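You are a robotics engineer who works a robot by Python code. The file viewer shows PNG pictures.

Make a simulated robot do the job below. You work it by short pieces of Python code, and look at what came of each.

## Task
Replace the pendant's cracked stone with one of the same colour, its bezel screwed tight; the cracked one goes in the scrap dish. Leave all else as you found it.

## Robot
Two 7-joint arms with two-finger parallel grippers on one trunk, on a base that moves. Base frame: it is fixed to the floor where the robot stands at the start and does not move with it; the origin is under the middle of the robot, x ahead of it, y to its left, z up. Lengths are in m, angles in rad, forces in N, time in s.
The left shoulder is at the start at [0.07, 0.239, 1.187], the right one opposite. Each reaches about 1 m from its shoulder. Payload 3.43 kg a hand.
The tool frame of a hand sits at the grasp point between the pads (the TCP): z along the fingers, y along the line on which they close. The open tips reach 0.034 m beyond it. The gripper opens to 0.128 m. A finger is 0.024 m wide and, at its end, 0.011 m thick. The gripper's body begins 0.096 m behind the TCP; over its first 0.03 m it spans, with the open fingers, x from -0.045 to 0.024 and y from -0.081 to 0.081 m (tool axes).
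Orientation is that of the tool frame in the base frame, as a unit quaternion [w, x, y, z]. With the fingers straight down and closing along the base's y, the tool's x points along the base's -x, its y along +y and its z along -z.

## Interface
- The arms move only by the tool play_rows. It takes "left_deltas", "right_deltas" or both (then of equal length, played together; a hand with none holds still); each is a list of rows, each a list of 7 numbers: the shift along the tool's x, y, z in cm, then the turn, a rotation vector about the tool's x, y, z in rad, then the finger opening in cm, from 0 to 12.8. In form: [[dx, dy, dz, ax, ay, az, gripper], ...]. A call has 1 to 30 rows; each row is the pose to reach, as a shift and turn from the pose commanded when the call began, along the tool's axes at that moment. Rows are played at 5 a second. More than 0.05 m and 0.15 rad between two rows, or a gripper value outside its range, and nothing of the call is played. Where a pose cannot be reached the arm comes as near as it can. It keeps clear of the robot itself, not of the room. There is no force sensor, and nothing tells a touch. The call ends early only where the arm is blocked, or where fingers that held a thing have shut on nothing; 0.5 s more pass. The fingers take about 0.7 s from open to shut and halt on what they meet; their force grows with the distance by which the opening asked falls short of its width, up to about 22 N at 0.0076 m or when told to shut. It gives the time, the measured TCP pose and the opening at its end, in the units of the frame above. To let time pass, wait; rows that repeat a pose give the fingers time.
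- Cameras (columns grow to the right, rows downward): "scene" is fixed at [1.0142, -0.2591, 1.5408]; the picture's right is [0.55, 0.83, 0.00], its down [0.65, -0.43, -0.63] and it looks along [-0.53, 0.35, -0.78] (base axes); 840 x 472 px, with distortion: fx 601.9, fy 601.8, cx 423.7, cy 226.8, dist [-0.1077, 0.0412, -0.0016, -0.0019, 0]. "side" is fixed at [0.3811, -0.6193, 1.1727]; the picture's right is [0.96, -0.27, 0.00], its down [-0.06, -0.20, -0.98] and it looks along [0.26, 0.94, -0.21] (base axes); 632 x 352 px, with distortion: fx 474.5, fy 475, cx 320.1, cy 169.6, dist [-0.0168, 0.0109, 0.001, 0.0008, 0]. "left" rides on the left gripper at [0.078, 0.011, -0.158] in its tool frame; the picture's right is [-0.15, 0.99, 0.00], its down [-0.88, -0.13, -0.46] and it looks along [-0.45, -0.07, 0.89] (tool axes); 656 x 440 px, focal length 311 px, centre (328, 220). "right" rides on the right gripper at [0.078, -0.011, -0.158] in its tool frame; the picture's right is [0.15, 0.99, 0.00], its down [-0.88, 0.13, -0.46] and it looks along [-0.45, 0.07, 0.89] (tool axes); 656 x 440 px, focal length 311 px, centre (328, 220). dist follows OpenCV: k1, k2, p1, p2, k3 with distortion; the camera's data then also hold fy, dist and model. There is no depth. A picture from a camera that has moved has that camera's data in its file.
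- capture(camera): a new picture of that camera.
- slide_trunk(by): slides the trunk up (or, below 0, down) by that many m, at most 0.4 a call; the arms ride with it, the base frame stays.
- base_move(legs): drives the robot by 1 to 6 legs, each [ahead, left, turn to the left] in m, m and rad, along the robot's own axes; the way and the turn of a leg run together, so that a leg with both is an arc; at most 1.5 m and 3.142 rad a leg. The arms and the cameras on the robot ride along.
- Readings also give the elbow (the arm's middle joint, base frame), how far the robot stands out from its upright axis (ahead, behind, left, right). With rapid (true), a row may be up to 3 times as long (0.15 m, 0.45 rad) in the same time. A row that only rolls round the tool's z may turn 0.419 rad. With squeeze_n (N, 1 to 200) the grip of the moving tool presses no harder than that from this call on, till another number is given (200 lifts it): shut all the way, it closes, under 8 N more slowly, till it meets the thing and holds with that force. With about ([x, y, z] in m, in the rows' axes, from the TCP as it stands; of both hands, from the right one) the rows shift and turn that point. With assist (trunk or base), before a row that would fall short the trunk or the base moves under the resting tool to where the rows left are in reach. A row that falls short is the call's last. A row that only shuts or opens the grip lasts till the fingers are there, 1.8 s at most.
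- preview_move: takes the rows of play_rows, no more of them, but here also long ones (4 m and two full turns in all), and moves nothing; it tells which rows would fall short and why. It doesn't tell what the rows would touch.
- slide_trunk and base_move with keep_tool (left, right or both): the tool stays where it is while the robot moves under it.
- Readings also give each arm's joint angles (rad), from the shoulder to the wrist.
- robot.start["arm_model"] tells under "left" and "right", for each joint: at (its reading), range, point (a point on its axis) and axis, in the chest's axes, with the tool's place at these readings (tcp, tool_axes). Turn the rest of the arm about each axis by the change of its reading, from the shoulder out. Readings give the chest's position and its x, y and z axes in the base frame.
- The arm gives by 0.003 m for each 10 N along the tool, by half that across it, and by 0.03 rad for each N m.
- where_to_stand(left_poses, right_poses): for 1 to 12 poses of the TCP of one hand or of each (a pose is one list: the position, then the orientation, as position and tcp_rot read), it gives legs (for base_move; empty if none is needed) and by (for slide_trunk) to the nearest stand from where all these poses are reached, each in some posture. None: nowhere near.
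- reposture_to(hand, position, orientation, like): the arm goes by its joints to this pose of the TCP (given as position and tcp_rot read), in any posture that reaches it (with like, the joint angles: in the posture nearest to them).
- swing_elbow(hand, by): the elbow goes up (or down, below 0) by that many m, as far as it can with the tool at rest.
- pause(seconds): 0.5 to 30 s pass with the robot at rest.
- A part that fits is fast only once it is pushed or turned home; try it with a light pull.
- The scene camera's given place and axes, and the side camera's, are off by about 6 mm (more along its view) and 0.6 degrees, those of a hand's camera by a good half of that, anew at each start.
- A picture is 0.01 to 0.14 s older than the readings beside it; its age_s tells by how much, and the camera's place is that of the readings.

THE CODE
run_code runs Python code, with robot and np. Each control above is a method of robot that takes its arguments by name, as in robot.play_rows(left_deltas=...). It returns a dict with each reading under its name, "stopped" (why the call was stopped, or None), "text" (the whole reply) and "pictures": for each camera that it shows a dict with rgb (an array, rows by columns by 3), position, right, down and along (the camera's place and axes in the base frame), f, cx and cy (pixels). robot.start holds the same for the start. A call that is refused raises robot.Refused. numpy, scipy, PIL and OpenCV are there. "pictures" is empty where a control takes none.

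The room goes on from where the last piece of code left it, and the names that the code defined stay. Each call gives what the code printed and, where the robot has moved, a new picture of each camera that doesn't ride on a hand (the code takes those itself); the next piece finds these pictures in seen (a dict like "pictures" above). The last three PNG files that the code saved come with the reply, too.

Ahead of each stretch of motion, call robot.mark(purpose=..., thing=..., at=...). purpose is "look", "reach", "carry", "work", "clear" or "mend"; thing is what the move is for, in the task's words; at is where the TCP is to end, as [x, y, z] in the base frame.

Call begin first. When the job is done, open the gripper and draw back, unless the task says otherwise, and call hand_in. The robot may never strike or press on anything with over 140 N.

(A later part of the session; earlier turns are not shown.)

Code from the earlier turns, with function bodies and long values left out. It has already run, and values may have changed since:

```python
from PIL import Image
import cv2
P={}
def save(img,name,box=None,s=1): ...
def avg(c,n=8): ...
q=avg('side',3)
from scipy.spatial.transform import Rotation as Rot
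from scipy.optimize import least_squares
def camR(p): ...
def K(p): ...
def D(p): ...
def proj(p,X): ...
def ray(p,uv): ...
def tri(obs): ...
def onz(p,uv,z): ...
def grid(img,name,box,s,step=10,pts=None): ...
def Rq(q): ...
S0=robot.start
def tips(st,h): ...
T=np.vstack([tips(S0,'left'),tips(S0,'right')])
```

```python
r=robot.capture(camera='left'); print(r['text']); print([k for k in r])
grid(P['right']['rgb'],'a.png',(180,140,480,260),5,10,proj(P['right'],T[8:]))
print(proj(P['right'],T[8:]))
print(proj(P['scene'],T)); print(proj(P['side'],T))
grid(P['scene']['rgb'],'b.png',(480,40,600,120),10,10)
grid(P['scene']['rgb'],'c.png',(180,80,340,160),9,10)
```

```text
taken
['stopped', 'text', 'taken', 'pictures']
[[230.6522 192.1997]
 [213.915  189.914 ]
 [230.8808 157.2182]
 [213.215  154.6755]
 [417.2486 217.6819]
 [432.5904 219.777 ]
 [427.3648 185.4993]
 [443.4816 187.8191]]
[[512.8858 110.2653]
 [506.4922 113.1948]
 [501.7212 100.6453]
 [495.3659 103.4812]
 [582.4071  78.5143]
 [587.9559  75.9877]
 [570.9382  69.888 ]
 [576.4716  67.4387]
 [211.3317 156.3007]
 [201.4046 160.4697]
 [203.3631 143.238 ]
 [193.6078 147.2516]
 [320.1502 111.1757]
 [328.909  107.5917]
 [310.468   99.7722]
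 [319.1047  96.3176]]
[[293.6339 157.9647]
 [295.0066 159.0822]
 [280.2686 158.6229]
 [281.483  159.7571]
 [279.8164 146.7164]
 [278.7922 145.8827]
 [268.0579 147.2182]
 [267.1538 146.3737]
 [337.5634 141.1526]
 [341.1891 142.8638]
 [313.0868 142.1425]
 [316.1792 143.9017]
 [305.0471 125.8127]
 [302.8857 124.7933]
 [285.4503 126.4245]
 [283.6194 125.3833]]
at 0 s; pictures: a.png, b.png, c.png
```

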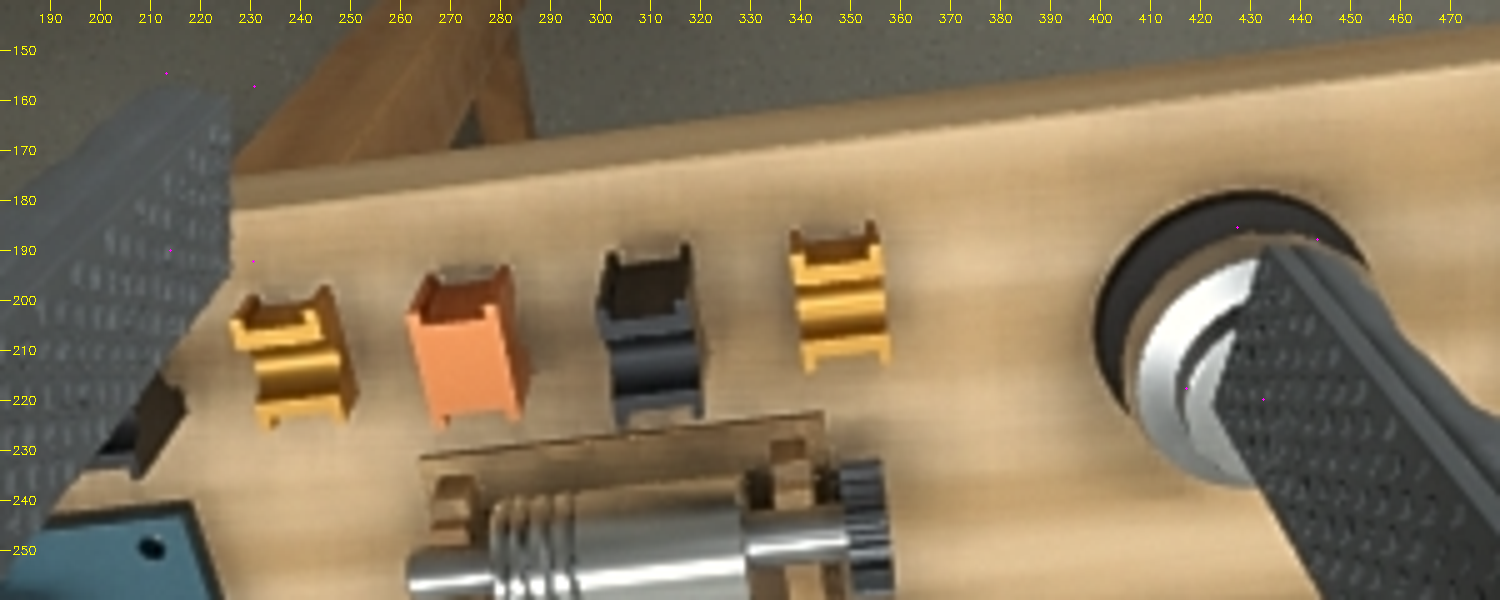

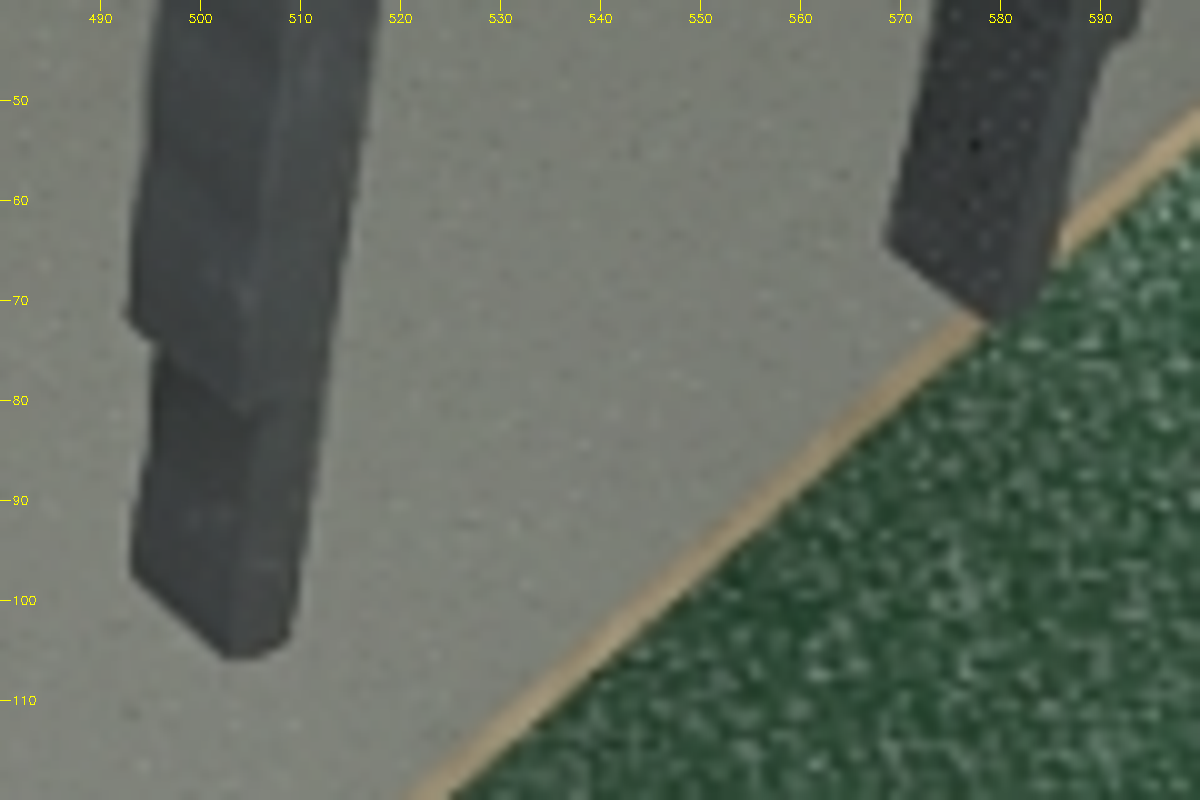

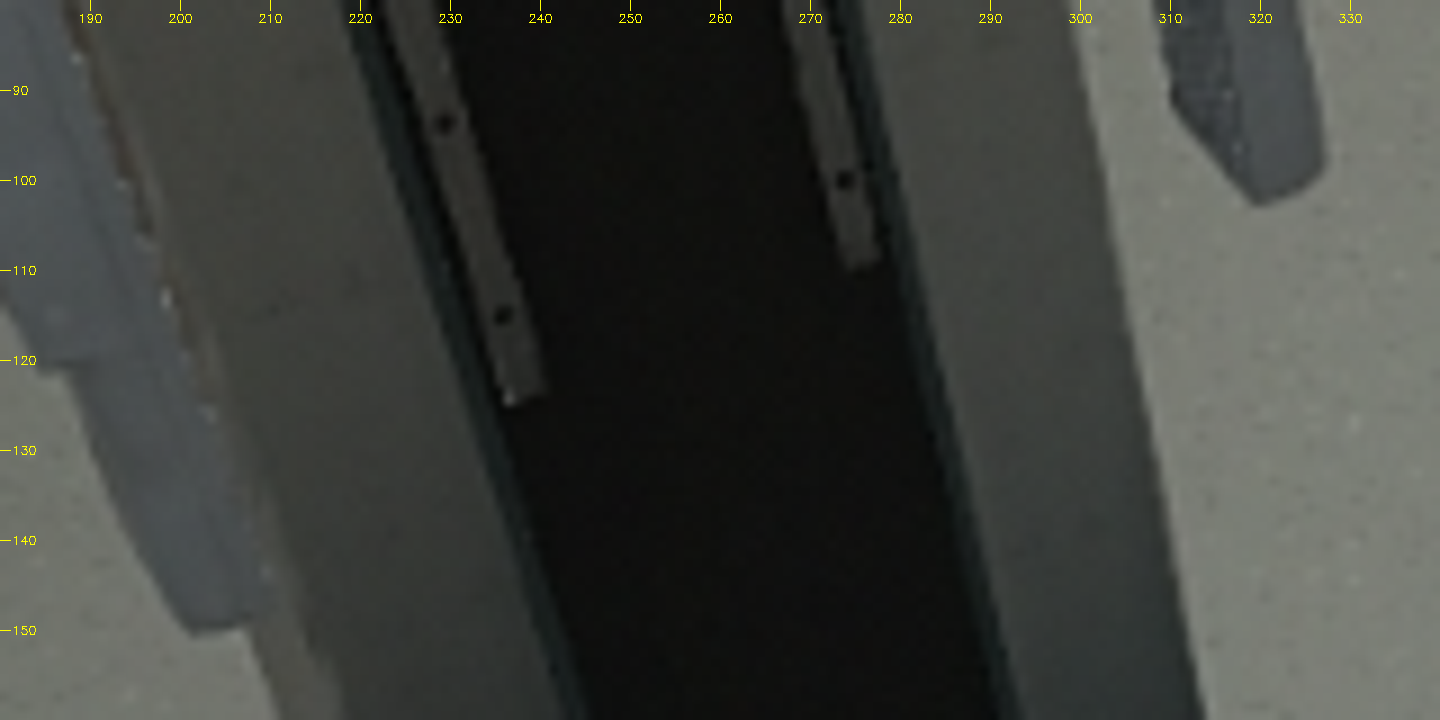

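```python
def z(box,s): return lambda u,v:(box[0]+u/s,box[1]+v/s)
sc=z((390,140),4);le=z((180,70),5);ri=z((370,130),5);si=z((250,190),6)
OBS={
'A':{'scene':sc(243,166),'left':le(104,377),'right':ri(675,187),'side':si(228,358)},
'B':{'scene':sc(393,43),'left':le(487,186),'right':ri(1021,149),'side':si(86,266)},
'C':{'scene':sc(579,153),'left':le(678,578),'right':ri(947,448),'side':si(342,209)},
'D':{'scene':sc(438,291),'left':le(330,730),'right':ri(635,479),'side':si(497,295)},
'E':{'scene':sc(511,362),'left':le(416,808)},
'F':{'scene':sc(624,226),'left':le(700,668),'right':ri(875,506),'side':si(432,245)},
'G':{'scene':sc(816,326),'left':le(851,917),'right':ri(848,714)},
'H':{'scene':sc(709,473),'left':le(584,1040),'side':si(795,263)},
'slot':{'scene':sc(672,320),'left':le(635,892),'side':si(614,218)},
'mat':{'scene':sc(408,39),'left':le(588,74),'right':ri(1062,77),'side':si(20,320)},
't1':{'scene':sc(333,742),'right':ri(95,705)},
't2':{'scene':sc(551,507),'left':le(372,988),'side':si(800,347)},
't3':{'scene':sc(668,587),'left':le(455,1112)},
't4':{'scene':sc(455,828),'right':ri(101,821)},
'teal':{'scene':sc(435,720),'left':le(88,1210),'right':ri(163,788),'side':si(1110,391)},
'blue':{'scene':sc(511,636),'left':le(212,1163),'right':ri(286,775),'side':si(1003,346)},
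'red':{'scene':sc(583,556),'left':le(343,1116),'right':ri(410,764),'side':si(906,299)},
'pend':{'scene':(395+474/12,200+236/12),'side':(310+338/9,215+192/9),'left':(105+29.5,175+63.6)},
}
FING={'left':[((-.012,-.06415),(235.3,224.6)),((.012,-.06415),(225.7,193.7)),((-.012,.06415),(425.5,198)),((.012,.06415),(425.2,164.3))],
'right':[((-.012,-.064),(226.3,194.3)),((.012,-.064),(226.3,159.6)),((-.012,.064),(423,221)),((.012,.064),(433,189.3))]}
def toolpt(st,h,x): return np.array(st[h+'_position'])+Rq(st[h+'_tcp_rot'])@np.array(x)
KN=[]
for h in FING:
    for (x,y),uv in FING[h]: KN.append((h,toolpt(S0,h,[x,y,.034]),uv,0.7))
KN+=[('scene',T[4],(579.5,72.5),1),('scene',T[6],(568.3,64.3),1),('scene',T[0],(509.5,103.8),1),('scene',T[3],(492.7,97.5),1),
('scene',T[12],(319.7,103.2),1),('scene',T[14],(310,91.5),1),('scene',T[9],(201,151.5),1.5),
('side',T[0:4].mean(0),(289.5,158.3),1),('side',T[4:8].mean(0),(275.3,146.4),1),('side',T[8:12].mean(0),(329,139.8),1),('side',T[12],(306.6,124.2),1)]
def adj(p,d):
    q=dict(p);R=camR(p);q['position']=p['position']+R@d[:3]
    R2=R@Rot.from_rotvec(d[3:6]).as_matrix();q['right'],q['down'],q['along']=R2.T;return q
cams=['scene','side','left','right'];names=list(OBS)
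X0=np.array([tri([(P[c],uv) for c,uv in OBS[n].items()])[0] for n in names])
sig={'scene':[.005,.005,.01,.01,.01,.01],'side':[.005,.005,.01,.01,.01,.01],'left':[.003,.003,.006,.006,.006,.006],'right':[.003,.003,.006,.006,.006,.006]}
def res(x):
    C={c:adj(P[c],x[6*i:6*i+6]) for i,c in enumerate(cams)};X=x[24:].reshape(-1,3);o=[]
    for i,c in enumerate(cams): o+=list(x[6*i:6*i+6]/sig[c])
    for n,Xn in zip(names,X):
        for c,uv in OBS[n].items(): o+=list((proj(C[c],Xn)[0]-uv)/0.4)
    for c,Xk,uv,s in KN: o+=list((proj(C[c],Xk)[0]-uv)/s)
    return np.array(o)
sol=least_squares(res,np.r_[np.zeros(24),X0.ravel()])
print(sol.cost,len(sol.fun)-len(sol.x)); print(sol.x[:24].reshape(4,6))
CD={c:sol.x[6*i:6*i+6] for i,c in enumerate(cams)}
C={c:adj(P[c],CD[c]) for c in cams}
cov=np.linalg.inv(sol.jac.T@sol.jac);sd=np.sqrt(np.diag(cov))
PT={}
for n,X,s in zip(names,sol.x[24:].reshape(-1,3),sd[24:].reshape(-1,3)): PT[n]=X;print(n,X,s,[np.round(proj(C[c],X)[0]-uv,1) for c,uv in OBS[n].items()])
for c,Xk,uv,s in KN: print(c,proj(C[c],Xk)[0]-uv)
```

```text
38.65748674555062 102
[[ 0.0013  0.0025 -0.0083 -0.0106  0.0031 -0.0074]
 [-0.0018  0.0018  0.0037 -0.0005 -0.0012  0.0071]
 [ 0.0007 -0.0019  0.0021  0.0027  0.0025  0.0055]
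 [-0.0011 -0.0036  0.0097 -0.0043  0.003   0.0017]]
A [0.5278 0.1188 0.8747] [0.0007 0.0006 0.0008] [array([0.3, 0.5]), array([-0.3, -0.2]), array([0.1, 0.5]), array([-0.7, -0. ])]
B [0.5032 0.2082 0.8734] [0.0006 0.0005 0.0009] [array([-0.3, -0.2]), array([0.2, 0.3]), array([-0.1, -0.2]), array([-0.2, -0. ])]
C [0.5914 0.2319 0.8748] [0.0007 0.0006 0.001 ] [array([ 0.4, -0.2]), array([-0.3,  0. ]), array([ 0.3, -0.4]), array([0.6, 0.2])]
D [0.6161 0.1438 0.8746] [0.0007 0.0006 0.0009] [array([ 0.4, -0.2]), array([-0.3, -0.4]), array([0.1, 0.1]), array([0.5, 0.1])]
E [0.6482 0.1541 0.8593] [0.0008 0.0007 0.0011] [array([0.1, 0. ]), array([-0.1, -0.1])]
F [0.6205 0.2323 0.8601] [0.0007 0.0007 0.001 ] [array([ 0.1, -0.2]), array([ 0., -0.]), array([-0.2, -0.1]), array([ 0.1, -0. ])]
G [0.6976 0.2602 0.8605] [0.0009 0.0008 0.0012] [array([ 0.1, -0.3]), array([0.2, 0.2]), array([-0.3, -0.3])]
H [0.7261 0.1819 0.8599] [0.0009 0.0008 0.0012] [array([ 0.4, -0.1]), array([-0.4, -0.1]), array([-0. ,  0.2])]
slot [0.6732 0.2071 0.873 ] [0.0008 0.0007 0.0011] [array([0.1, 0.4]), array([-0.1, -0. ]), array([-0.4, -0.3])]
mat [0.4865 0.2303 0.8495] [0.0007 0.0006 0.001 ] [array([-0.8,  0.2]), array([ 0.2, -0.1]), array([0.4, 0.2]), array([0.5, 0.1])]
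t1 [0.7366 0.0091 0.8536] [0.001  0.0008 0.0014] [array([ 0.1, -0. ]), array([-0.1, -0. ])]
t2 [0.7041 0.1273 0.855 ] [0.0009 0.0007 0.0011] [array([-0.2,  0.2]), array([0.1, 0.2]), array([-0.3, -0. ])]
t3 [0.7513 0.14   0.8538] [0.001  0.0008 0.0013] [array([-0.7,  0. ]), array([0.7, 0.4])]
t4 [0.7843 0.0223 0.856 ] [0.0011 0.0008 0.0015] [array([ 0.1, -0.1]), array([-0.2, -0.1])]
teal [0.7553 0.0342 0.8711] [0.0009 0.0007 0.0012] [array([-0.1, -0.1]), array([0.1, 0. ]), array([-0.1,  0.2]), array([-0.1,  0.1])]
blue [0.744  0.0743 0.8708] [0.0009 0.0007 0.0012] [array([-0.3,  0.1]), array([ 0.2, -0.1]), array([-0. ,  0.2]), array([ 0. , -0.2])]
red [0.733  0.1146 0.8712] [0.0009 0.0007 0.0011] [array([-0.1,  0. ]), array([-0.1, -0.1]), array([0.3, 0.2]), array([0.1, 0.1])]
pend [0.605  0.0354 0.9191] [0.0007 0.0006 0.0008] [array([0.2, 0.1]), array([-0.1, -0. ]), array([-0.1, -0. ])]
left [0.8122 0.6128]
left [-0.0579 -0.7412]
left [-0.2202  0.882 ]
left [-0.3166 -0.5265]
right [0.3598 1.079 ]
right [ 0.3193 -0.8365]
right [-0.9294  0.561 ]
right [-0.0151 -1.2154]
scene [0.0699 0.3268]
scene [ 0.009  -0.1372]
scene [ 0.7302 -0.0529]
scene [ 0.2406 -0.6212]
scene [-0.5532 -0.1924]
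scene [-0.3781  0.1454]
scene [ 0.4022 -0.6162]
side [-0.5132 -0.5498]
side [-0.7189 -0.7511]
side [0.4228 0.196 ]
side [ 0.0871 -0.3355]
at 0 s; pictures: none, as the robot has not moved
```

```python
def circ(c,r,z,n=60):
    a=np.linspace(0,2*np.pi,n,endpoint=False);return np.c_[c[0]+r*np.cos(a),c[1]+r*np.sin(a),np.full(n,z)]
pc=PT['pend']
def fitc(obs,x0):
    def f(x):
        o=[]
        for p,uv in obs:
            X=onz(p,uv,x[2]);o.append(np.hypot(X[0]-x[0],X[1]-x[1])-x[3])
        return np.array(o)*1000
    s=least_squares(f,x0);return s.x,np.round(s.fun,1)
s1=z((395,200),12);s2=z((310,215),9);s3=z((105,175),10)
top=[(C['left'],s3(*q)) for q in [(148,600),(175,535),(260,505),(350,530),(420,590),(441,660),(410,730),(330,760),(240,735),(175,675)]]+[(C['scene'],s1(*q)) for q in [(343,235),(380,310),(470,345),(560,318),(608,240)]]
print(fitc(top,[.605,.035,.918,.016]))
vt=[(C['left'],s3(*q)) for q in [(108,510),(150,420),(290,360),(430,385),(540,470),(605,590)]]+[(C['scene'],s1(*q)) for q in [(242,320),(310,440),(470,495),(630,440),(700,310),(660,205)]]
print(fitc(vt,[.605,.035,.905,.03]))
hole=[(C['left'],s3(*q)) for q in [(200,615),(225,570),(280,558),(350,582),(390,650),(370,700),(315,716),(240,685)]]+[(C['scene'],s1(*q)) for q in [(385,238),(410,285),(475,303),(540,283),(562,235),(535,185),(475,166),(412,187)]]
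print(fitc(hole,[.605,.035,.918,.011]))
print('bail',tri([(C['left'],s3(224,430)),(C['scene'],s1(328,203)),(C['side'],s2(237,276))]))
pts=np.vstack([circ(pc,.017,.918),circ(pc,.017,.910),circ(pc,.029,.904)])
grid(P['scene']['rgb'],'a.png',(410,200,460,250),18,10,proj(C['scene'],pts))
grid(P['side']['rgb'],'b.png',(325,225,370,260),24,10,proj(C['side'],pts))
grid(P['left']['rgb'],'c.png',(110,205,170,260),16,10,proj(C['left'],pts))
```

```text
(array([0.6048, 0.0356, 0.9191, 0.0153]), array([-0.3, -0.2,  0.3,  0.3,  0.4, -0.2, -0.2,  0.6,  0.5, -0.1, -0.3, -0.1,  0.3, -0.5, -0.6]))
(array([0.6046, 0.0356, 0.9058, 0.0262]), array([ 0.4, -0.6, -0.4,  0.4, -0.1,  0.4,  0. ,  0.2,  0.4, -0.6, -0.4,  0.4]))
(array([0.6049, 0.0355, 0.9193, 0.0099]), array([-0.3, -0.5, -0.4,  0.3,  0.1,  0.1,  0.2, -0.2,  0.4,  0.5, -0.2, -0.1, -0.3,  0.1,  0.2,  0.2]))
bail (array([0.5849, 0.0296, 0.9082]), [array([-0.6,  0.1]), array([0.5, 0.2]), array([-0.2,  0.1])])
at 0 s; pictures: a.png, b.png, c.png
```

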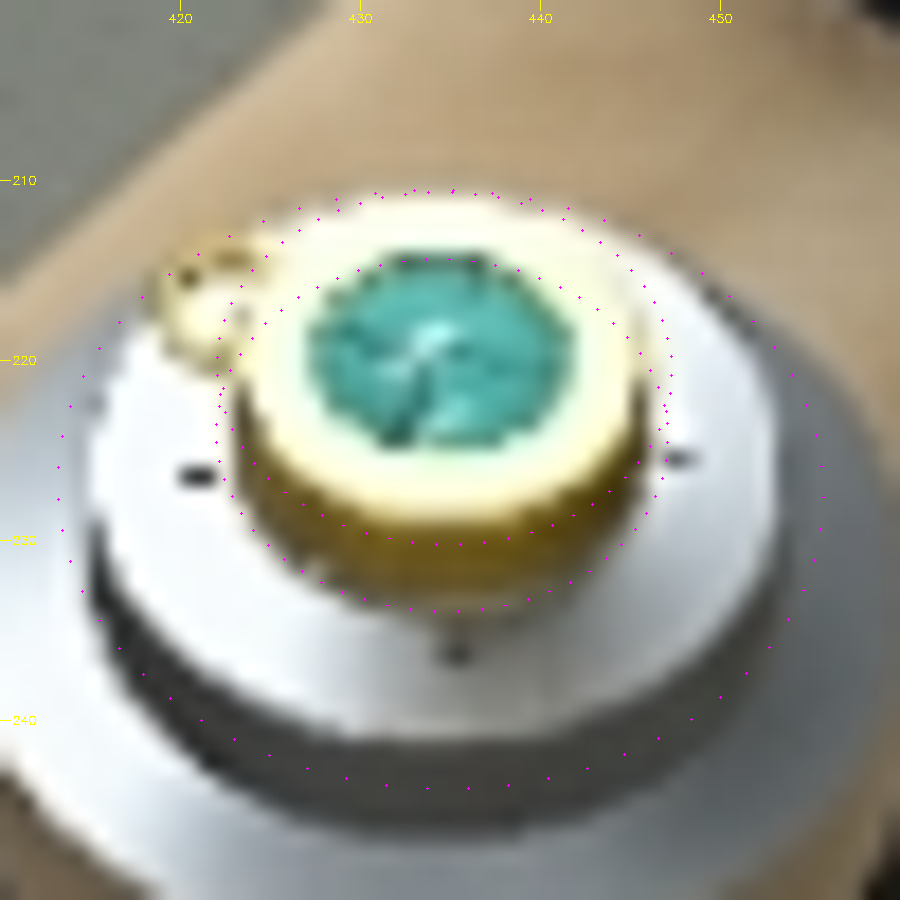

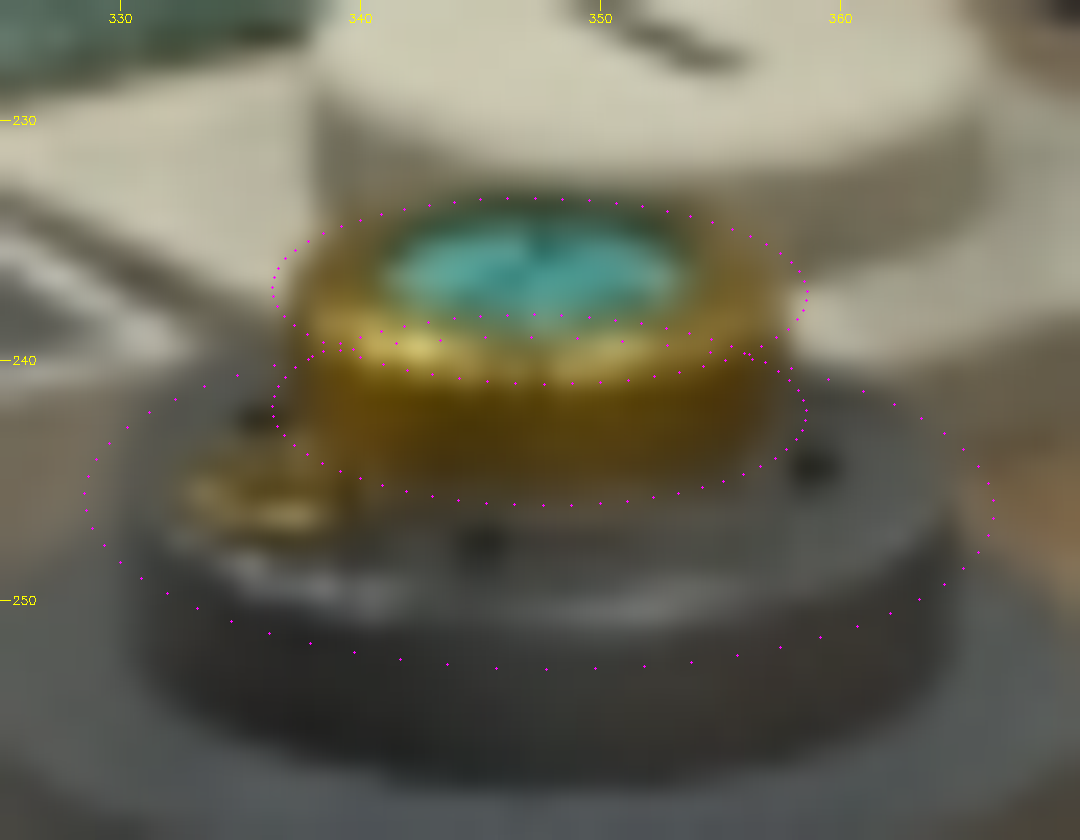

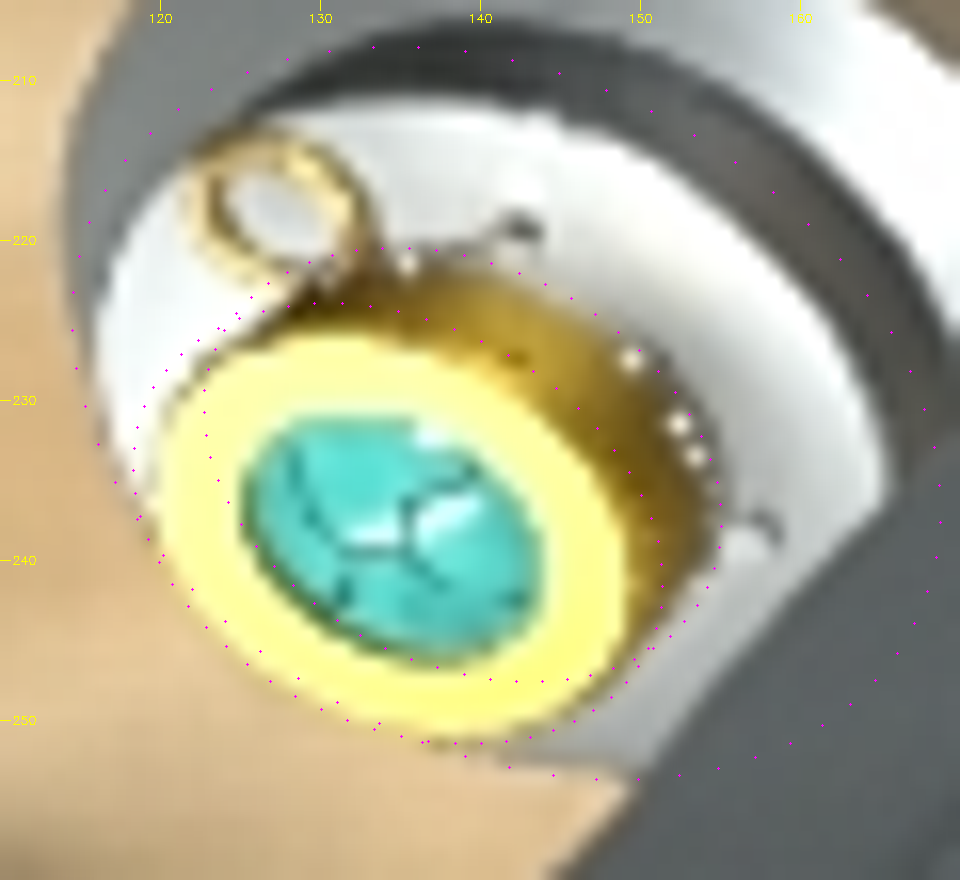

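```python
rim=[(C['scene'],sc(*q)) for q in [(615,800),(650,725),(740,696),(830,735),(885,835),(850,915),(765,941),(665,895)]]+[(C['side'],si(*q)) for q in [(1094,297),(1140,262),(1210,253),(1320,272),(1387,315)]]
print('dish',fitc(rim,[.84,.1,.87,.04]))
tp=PT['teal']
pts=np.vstack([circ(tp,.011,.8665,40),circ(tp,.011,.872,40),circ(tp,.010,.855,40)])
grid(P['side']['rgb'],'a.png',(420,240,450,272),28,10,proj(C['side'],pts))
grid(P['scene']['rgb'],'b.png',(483,305,515,337),28,10,proj(C['scene'],pts))
CMD={h:(np.array(S0[h+'_position']),Rq(S0[h+'_tcp_rot'])) for h in ['left','right']}
R0=np.diag([-1.,1,-1])
def Rd(yaw,tilt=0,tdir=0):
    # yaw about world z; lean fingertips outward toward world direction tdir
    return Rot.from_rotvec(tilt*np.array([np.sin(tdir),-np.cos(tdir),0])).as_matrix()@Rot.from_rotvec([0,0,yaw]).as_matrix()@R0
def row(h,p,R,g):
    p0,Rc=CMD[h]
    return [float(v) for v in list(Rc.T@(np.array(p)-p0)*100)+list(Rot.from_matrix(Rc.T@R).as_rotvec())+[g]]
for h in ['left','right']:
  for nm,p,R in [('pend',[.605,.035,.945],Rd(0)),('teal',[.755,.034,.90],Rd(0)),('teal-1.3',[.755,.034,.90],Rd(-1.3)),('teal1.8',[.755,.034,.90],Rd(1.8)),('dish',[.835,.1,.892],Rd(0)),('dish t.2',[.835,.1,.892],Rd(0,.2,-.2 if h=='left' else .4)),('dish t.4',[.825,.1,.892],Rd(0,.4,-.2 if h=='left' else .4))]:
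    r=robot.preview_move(**{h+'_deltas':[row(h,p,R,5)]});print(h,nm,r['text'])
print(r.keys())
```

```text
dish (array([0.8359, 0.1003, 0.8642, 0.0429]), array([ 0.5,  0.3,  0.5, -1.1, -0. ,  0.9,  0.7, -1.1, -0. , -0.8,  1.6, -1. , -0.4]))
left pend every row is in reach
left teal every row is in reach
left teal-1.3 left hand would fall short: row 1 (row 1: joint 7 at its end (1 is at the shoulder); short by 0.11 m and 0.436 rad; another posture of the arm reaches the last pose; with assist the robot looks for a place from which the rows are in reach)
left teal1.8 every row is in reach
left dish left hand would fall short: row 1 (row 1: the arm is stretched; short by 0.012 m and 0.0 rad; no clear posture reaches the last pose from here; it does with the base 0.1 m ahead and 0.0 to the left; it does with the tool turned by [0.0, -0.524, 0.0] rad about the base axes; with assist the robot looks for a place from which the rows are in reach)
left dish t.2 every row is in reach
left dish t.4 every row is in reach
right pend every row is in reach
right teal every row is in reach
right teal-1.3 every row is in reach
right teal1.8 right hand would fall short: row 1 (row 1: joint 7 at its end (1 is at the shoulder); short by 0.162 m and 0.75 rad; another posture of the arm reaches the last pose; with assist the robot looks for a place from which the rows are in reach)
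right dish right hand would fall short: row 1 (row 1: the arm is stretched; short by 0.082 m and 0.0 rad; no clear posture reaches the last pose from here; it does with the base 0.2 m ahead and 0.0 to the left; with assist the robot looks for a place from which the rows are in reach)
right dish t.2 right hand would fall short: row 1 (row 1: the arm is stretched; short by 0.031 m and 0.017 rad; no clear posture reaches the last pose from here; it does with the base 0.1 m ahead and 0.0 to the left; it does with the tool turned by [0.367, -0.367, 0.035] rad about the base axes; with assist the robot looks for a place from which the rows are in reach)
right dish t.4 every row is in reach
dict_keys(['stopped', 'text', 'every row is in reach', 'pictures'])
at 0 s; pictures: scene, side, a.png, b.png
```

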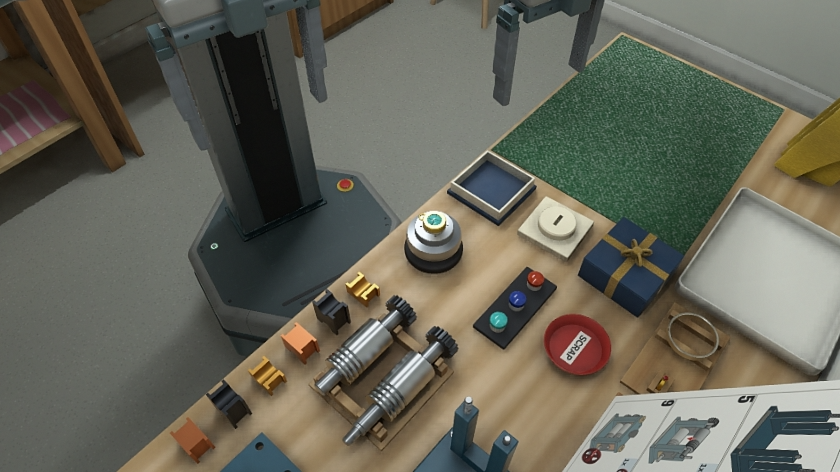

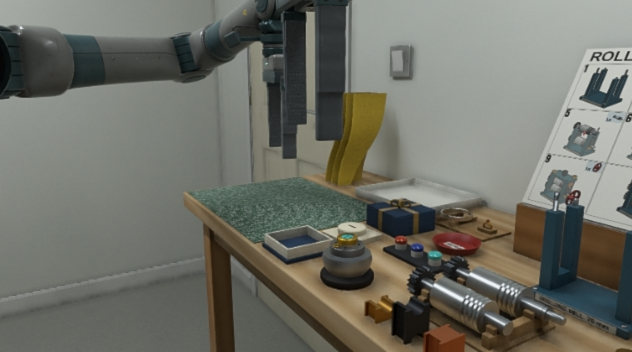

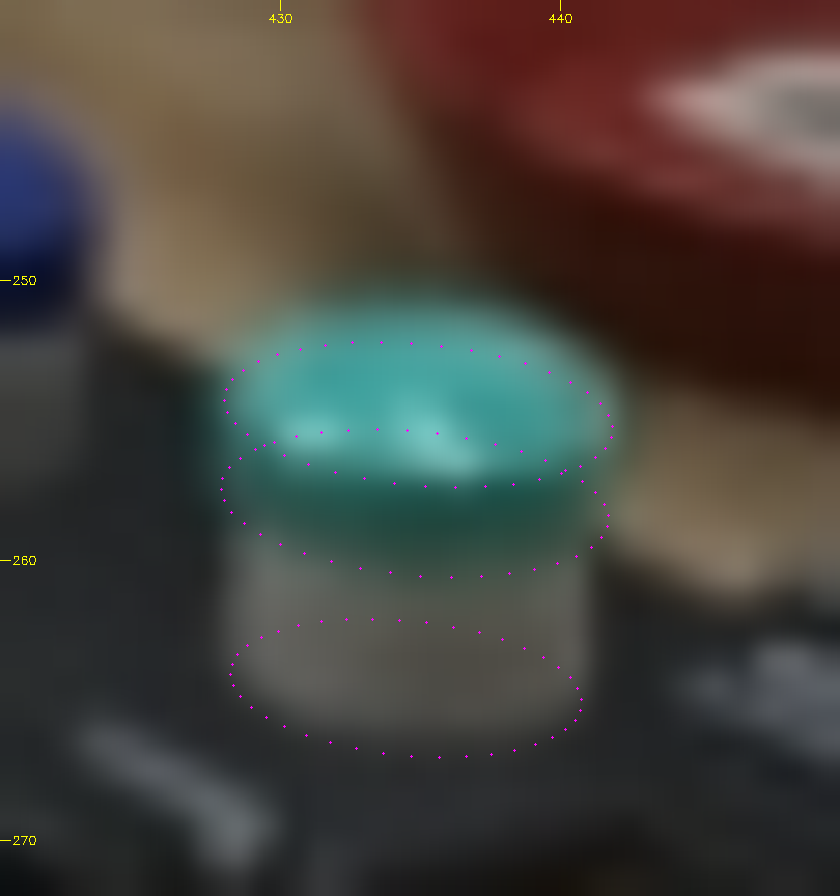

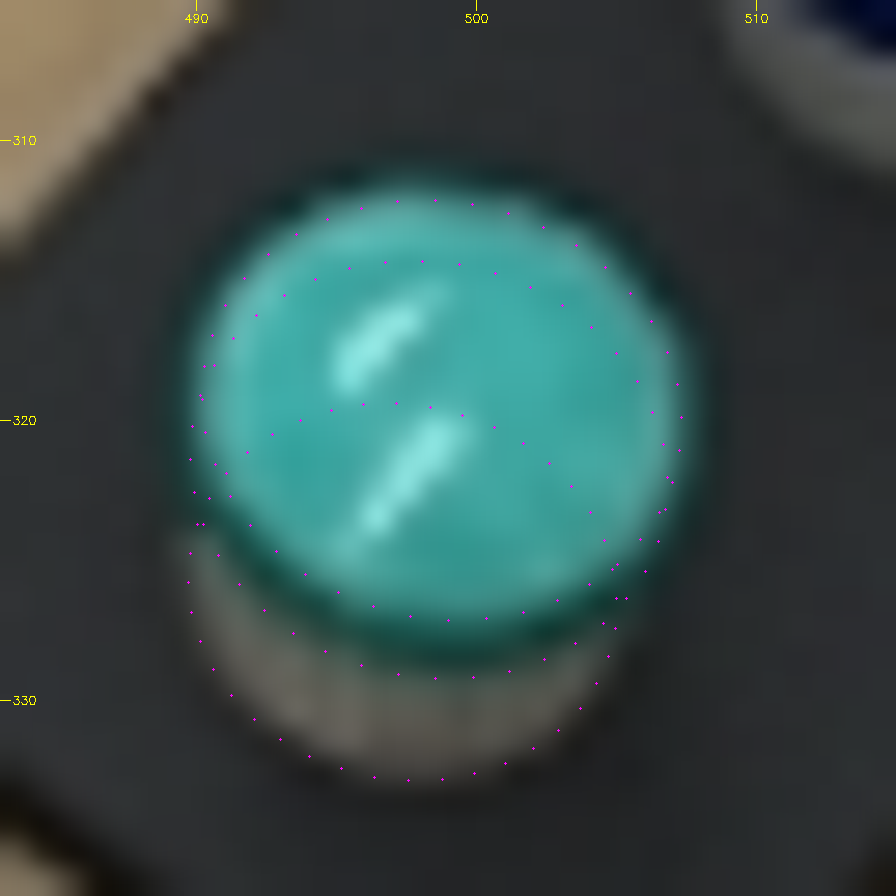

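```python
print('posts',tri([(C['scene'],(468.5,400)),(C['side'],(556,193))]),tri([(C['scene'],(507.5,437)),(C['side'],(577,191))]))
print('board',tri([(C['scene'],(617,396)),(C['side'],(523,203))]))
from scipy.spatial.transform import Slerp
from scipy.interpolate import CubicSpline
LOG=[]
def ease(n):
    t=np.arange(1,n+1)/n; return 0.5*t+0.5*(3*t**2-2*t**3) if False else (1-np.cos(np.pi*t))/2*0.7+0.3*t
def bez(ctrl,s):
    c=[np.array(x,float) for x in ctrl]
    while len(c)>1: c=[(1-s)*a+s*b for a,b in zip(c[:-1],c[1:])]
    return c[0]
GR={'left':12.8,'right':12.8}
def path(h,ctrl,R1,g1,n,start=None):
    p0,Rc=start or CMD[h]; rv=Rot.from_matrix(R1@Rc.T).as_rotvec(); g0=GR[h]
    return [(bez([p0]+list(ctrl),s),Rot.from_rotvec(rv*s).as_matrix()@Rc,g0+(g1-g0)*s) for s in ease(n)]
def yawof(R): M=R@R0.T; return np.arctan2(M[1,0]-M[0,1],M[0,0]+M[1,1])
def report(r,hs):
    for h in hs:
        R=Rq(r[h+'_tcp_rot'])
        print(h,'t',r['t'],'pos',np.array(r[h+'_position']),'err mm',np.round((np.array(r[h+'_position'])-CMD[h][0])*1000,1),'rot err',np.round(Rot.from_matrix(R@CMD[h][1].T).as_rotvec(),3),'yaw %.3f'%yawof(R),'w',r[h+'_width'],'q',r[h+'_joint angles'])
    print('stopped',r['stopped'],'chest',r['chest position'],r['robot x, y, heading'])
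def play(prev=False,kw={},**paths):
    global ST
    args={h+'_deltas':[row(h,*x) for x in pth] for h,pth in paths.items()}
    if prev:
        print(robot.preview_move(**args)['text']);return
    r=robot.play_rows(**args,**kw)
    for h,pth in paths.items(): CMD[h]=(np.array(pth[-1][0],float),pth[-1][1]);GR[h]=pth[-1][2]
    ST=r;LOG.append((dict(CMD),r));report(r,paths.keys())
    if r['stopped']: print(r['text'])
    return r
for y0 in [-1.0,-1.2,-1.4]:
    play(True,left=[([.605,.0355,.945],Rd(y0),5)])
play(True,left=[([.605,.0355,.945],Rd(y),5) for y in [0,1,2,3,3.5,3.8,4.0,4.2,4.4,4.6,4.8]])
pl=path('left',[[.60,.05,1.05],[.605,.0355,.985]],Rd(-1.1),5,12)
pr=path('right',[[.51,-.20,1.10]],Rd(0),4,12)
play(True,left=pl,right=pr)
```

```text
posts (array([ 0.8597, -0.0999,  1.0015]), [array([ 0.1, -0.5]), array([0.4, 0.2])]) (array([ 0.9073, -0.0889,  0.9974]), [array([ 0.4, -1.7]), array([1.1, 0.5])])
board (array([0.9292, 0.0508, 0.9412]), [array([-0.3,  1.7]), array([-1. , -0.6])])
every row is in reach
every row is in reach
left hand would fall short: row 1 (row 1: joint 7 at its end (1 is at the shoulder); short by 0.04 m and 0.227 rad; another posture of the arm reaches the last pose; with assist the robot looks for a place from which the rows are in reach)
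left hand would fall short: row 5, 6, 7, 8, 9, 10, 11 (row 5: joint 7 at its end (1 is at the shoulder); short by 0.002 m and 1.606 rad; another posture of the arm reaches the last pose; with assist the robot looks for a place from which the rows are in reach)
every row is in reach
at 0 s; pictures: scene, side
```

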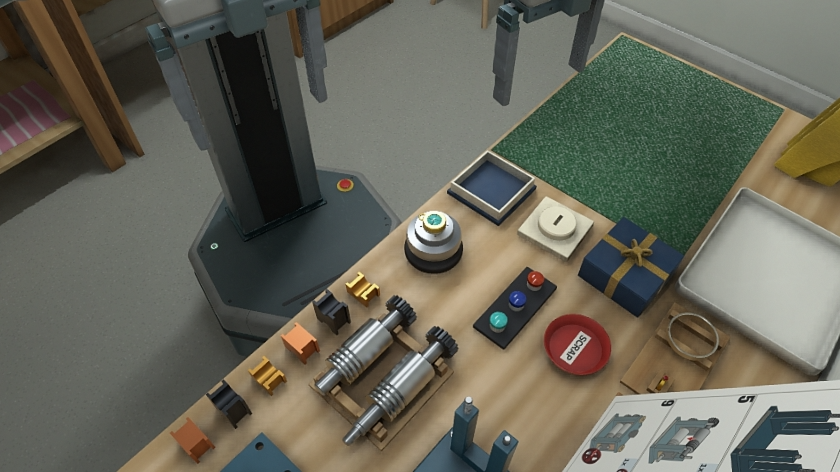

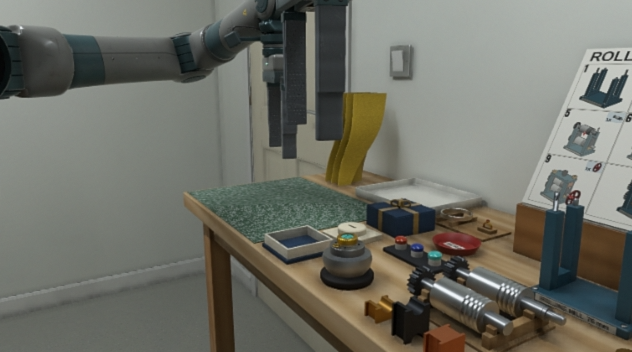

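```python
def rows(h,pth):
    out=[];last=np.zeros(3)
    for x in pth:
        r=row(h,*x);v=np.array(r[3:6]);a=np.linalg.norm(v)
        if a>1e-6:
            v=min([v/a*(a+2*np.pi*k) for k in(-1,0,1)],key=lambda w:np.linalg.norm(w-last))
        last=v;r[3:6]=[float(t) for t in v];out.append(r)
    return out
def play(prev=False,kw={},**paths):
    global ST
    args={h+'_deltas':rows(h,pth) for h,pth in paths.items()}
    if prev:
        print(robot.preview_move(**args)['text']);return
    r=robot.play_rows(**args,**kw)
    for h,pth in paths.items(): CMD[h]=(np.array(pth[-1][0],float),pth[-1][1]);GR[h]=pth[-1][2]
    ST=r;LOG.append((dict(CMD),r));report(r,paths.keys())
    if r['stopped']: print(r['text'])
    return r
play(True,left=[([.605,.0355,.945],Rd(y),5) for y in [0,1,2,3,3.5,3.8,4.0,4.2,4.4,4.6,4.8]])
pl=path('left',[[.60,.05,1.05],[.605,.0355,.975]],Rd(-1.0),5,12)
pr=path('right',[[.51,-.20,1.10]],Rd(0),4,12)
robot.mark(purpose='reach',thing="pendant's bezel",at=[.605,.0355,.9455])
r=play(left=pl,right=pr)
print(r['pictures'].keys())
SN=[]
def snap():
    d={c:robot.capture(camera=c)['pictures'][c] for c in cams}; d['st']=ST; d['cmd']=dict(CMD); SN.append(d)
    return {c:adj(d[c],CD[c]) for c in cams}
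Q=snap()
for h in ['left','right']:
    R=Rq(ST[h+'_tcp_rot']);p=np.array(ST[h+'_position'])
    print(R.T@(SN[-1][h]['position']-p), R.T@camR(SN[-1][h]))
pc=np.array([.6048,.0355])
pts=np.vstack([circ(pc,.0155,.919),circ(pc,.026,.906),tips(ST,'left')])
grid(Q['left']['rgb'],'a.png',(240,70,420,230),6,10,proj(Q['left'],pts))
save(Q['right']['rgb'],'b.png',None,2)
```

```text
every row is in reach
left t 3.6 pos [0.6046 0.0365 0.9764] err mm [-0.4  1.   1.4] rot err [0.003 0.001 0.006] yaw -0.994 w 0.05 q [1.529, 0.339, -1.435, 1.663, -1.604, 1.696, -2.819]
right t 3.6 pos [ 0.508  -0.2004  1.1029] err mm [-2.  -0.4  2.9] rot err [0.    0.004 0.   ] yaw 0.000 w 0.0401 q [1.808, 0.759, -1.436, 2.042, -1.279, 1.754, -1.82]
stopped None chest [0.0042, -0.0015, 1.1865] [-0.0018, -0.0044, -0.0]
dict_keys([])
[ 0.0764  0.0105 -0.159 ] [[-0.1481 -0.8808 -0.4498]
 [ 0.989  -0.1312 -0.0687]
 [ 0.0015 -0.455   0.8905]]
[ 0.0748 -0.0103 -0.1566] [[ 0.1455 -0.8804 -0.4513]
 [ 0.9894  0.1294  0.0666]
 [-0.0002 -0.4562  0.8899]]
at 4 s; pictures: scene, side, a.png, b.png
```

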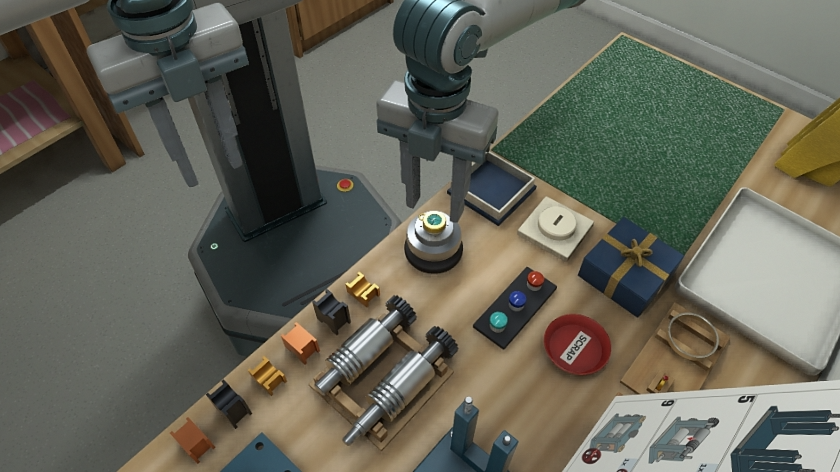

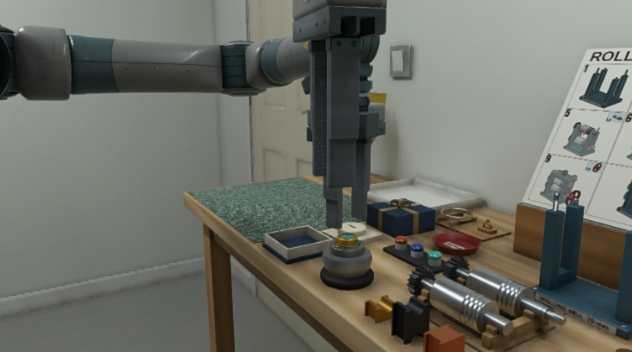

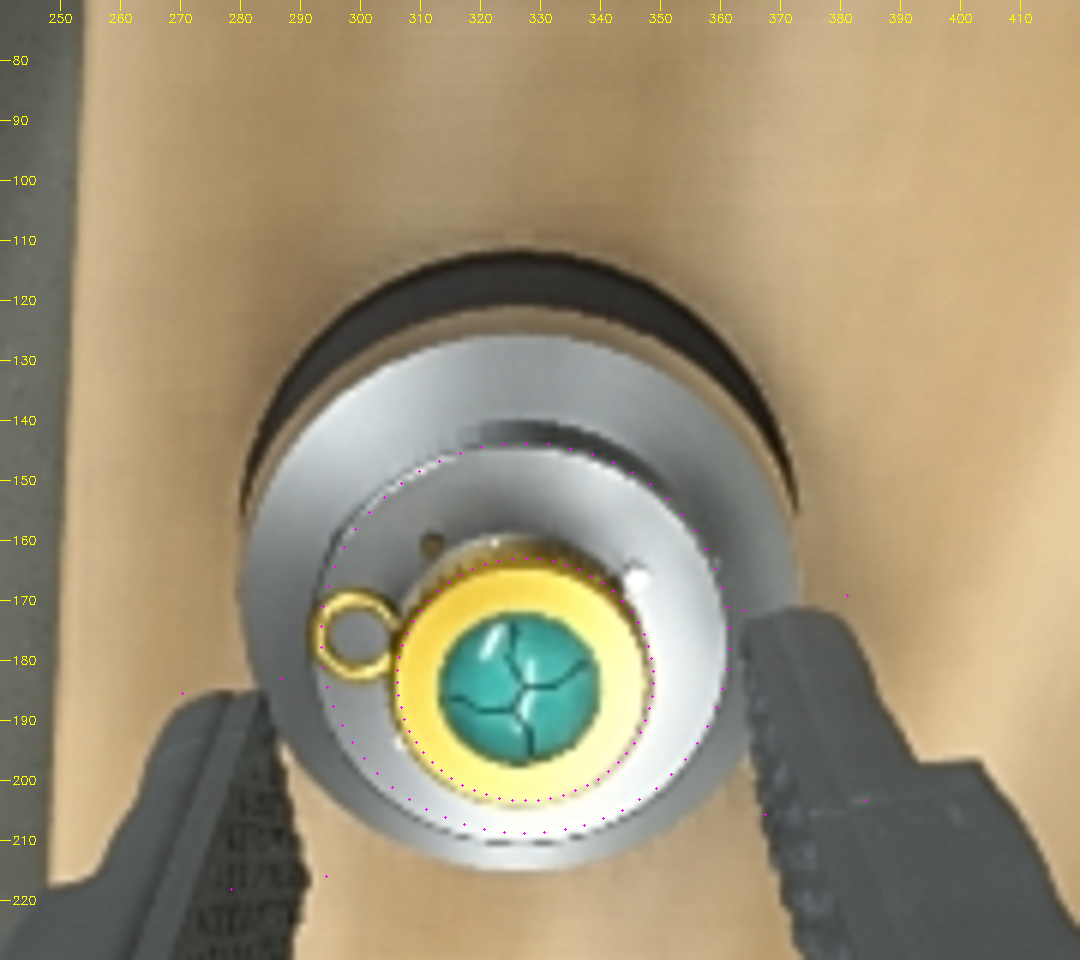

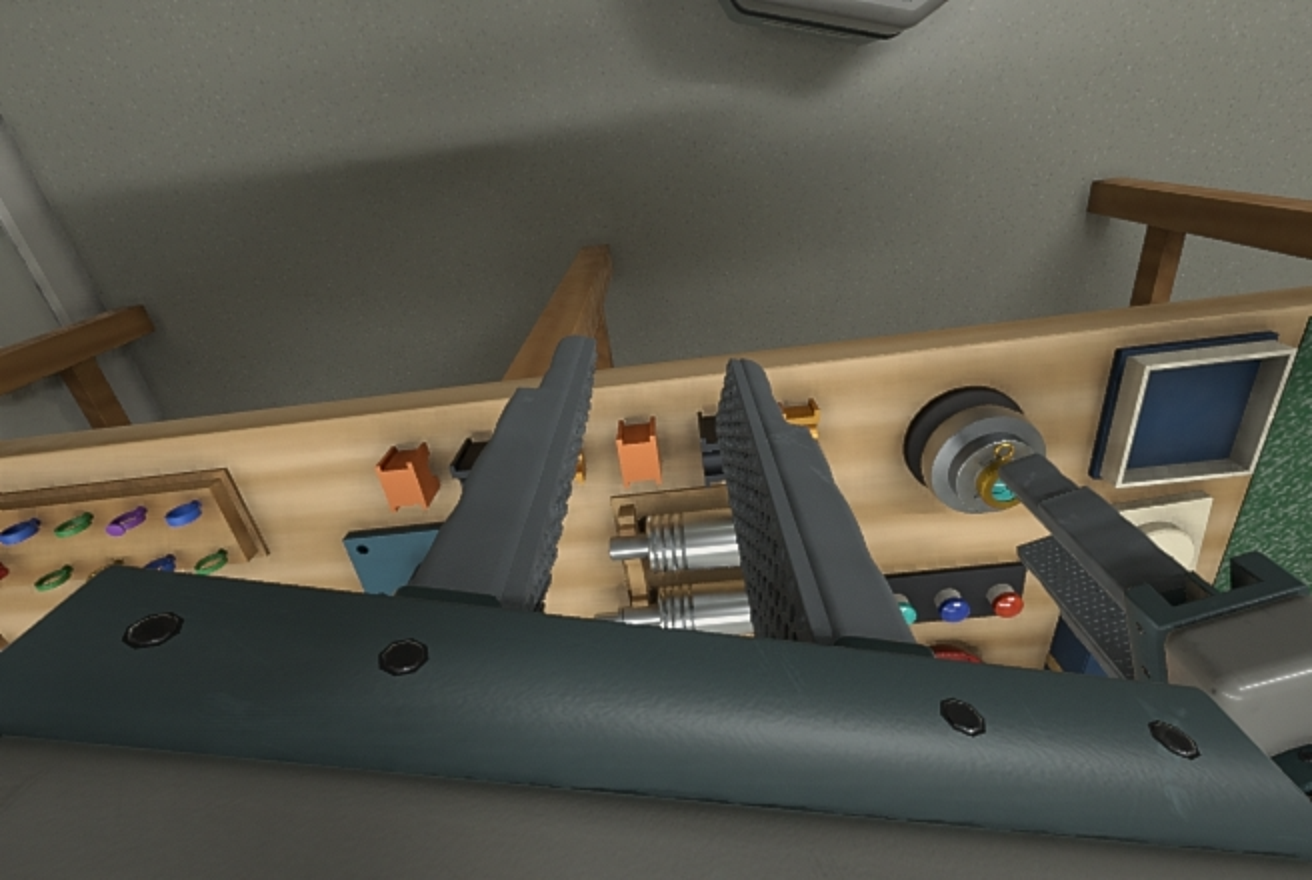

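```python
grid(Q['side']['rgb'],'a.png',(315,200,380,260),16,10,proj(Q['side'],pts))
grid(Q['scene']['rgb'],'b.png',(395,180,475,250),14,10,proj(Q['scene'],pts))
save(Q['left']['rgb'],'c.png',None,2)
print(proj(Q['side'],tips(ST,'left')));print(proj(Q['scene'],tips(ST,'left')));print(proj(Q['left'],tips(ST,'left')))
AM=S0['arm_model']
def fk(st,h):
    m=AM[h];q=np.array(st[h+'_joint angles'])-m['at'];p=np.array(m['tcp']);R=np.array(m['tool_axes']).T
    for i in range(6,-1,-1):
        a=np.array(m['axis'][i]);a/=np.linalg.norm(a);Ri=Rot.from_rotvec(a*q[i]).as_matrix();p=Ri@(p-m['point'][i])+m['point'][i];R=Ri@R
    Rc=np.array(st['chest axes']).T
    return np.array(st['chest position'])+Rc@p,Rc@R
for st in [S0,ST]:
    for h in ['left','right']: print(h,fk(st,h)[0],np.array(st[h+'_position']),st['chest axes'])
```

```text
[[342.9507 227.3778]
 [338.2068 229.2903]
 [330.3999 223.9507]
 [325.6166 225.7814]
 [363.1945 219.2154]
 [367.3783 217.5282]
 [350.8406 216.1265]
 [355.071  214.507 ]]
[[414.5415 208.5326]
 [406.9165 205.955 ]
 [421.8768 195.962 ]
 [414.3578 193.4705]
 [449.8517 220.4739]
 [457.7606 223.1497]
 [456.6789 207.5063]
 [464.4703 210.0935]]
[[294.3498 215.9503]
 [278.5531 218.1664]
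 [286.9163 183.0202]
 [270.3055 185.4724]
 [367.5358 205.6831]
 [383.9479 203.3806]
 [363.9533 171.6473]
 [381.2469 169.0943]]
left [0.5427 0.2504 1.055 ] [0.5472 0.2514 1.0523] [[1.0, 0.0, -0.0041], [0.0, 1.0, -0.0005], [0.0041, 0.0005, 1.0]]
right [ 0.5012 -0.131   1.1423] [ 0.5056 -0.1309  1.1395] [[1.0, 0.0, -0.0041], [0.0, 1.0, -0.0005], [0.0041, 0.0005, 1.0]]
left [0.5996 0.0345 0.9788] [0.6046 0.0365 0.9764] [[1.0, 0.0, -0.0044], [0.0, 1.0, 0.0006], [0.0044, -0.0006, 1.0]]
right [ 0.5036 -0.2015  1.1035] [ 0.508  -0.2004  1.1029] [[1.0, 0.0, -0.0044], [0.0, 1.0, 0.0006], [0.0044, -0.0006, 1.0]]
at 4 s; pictures: a.png, b.png, c.png
```

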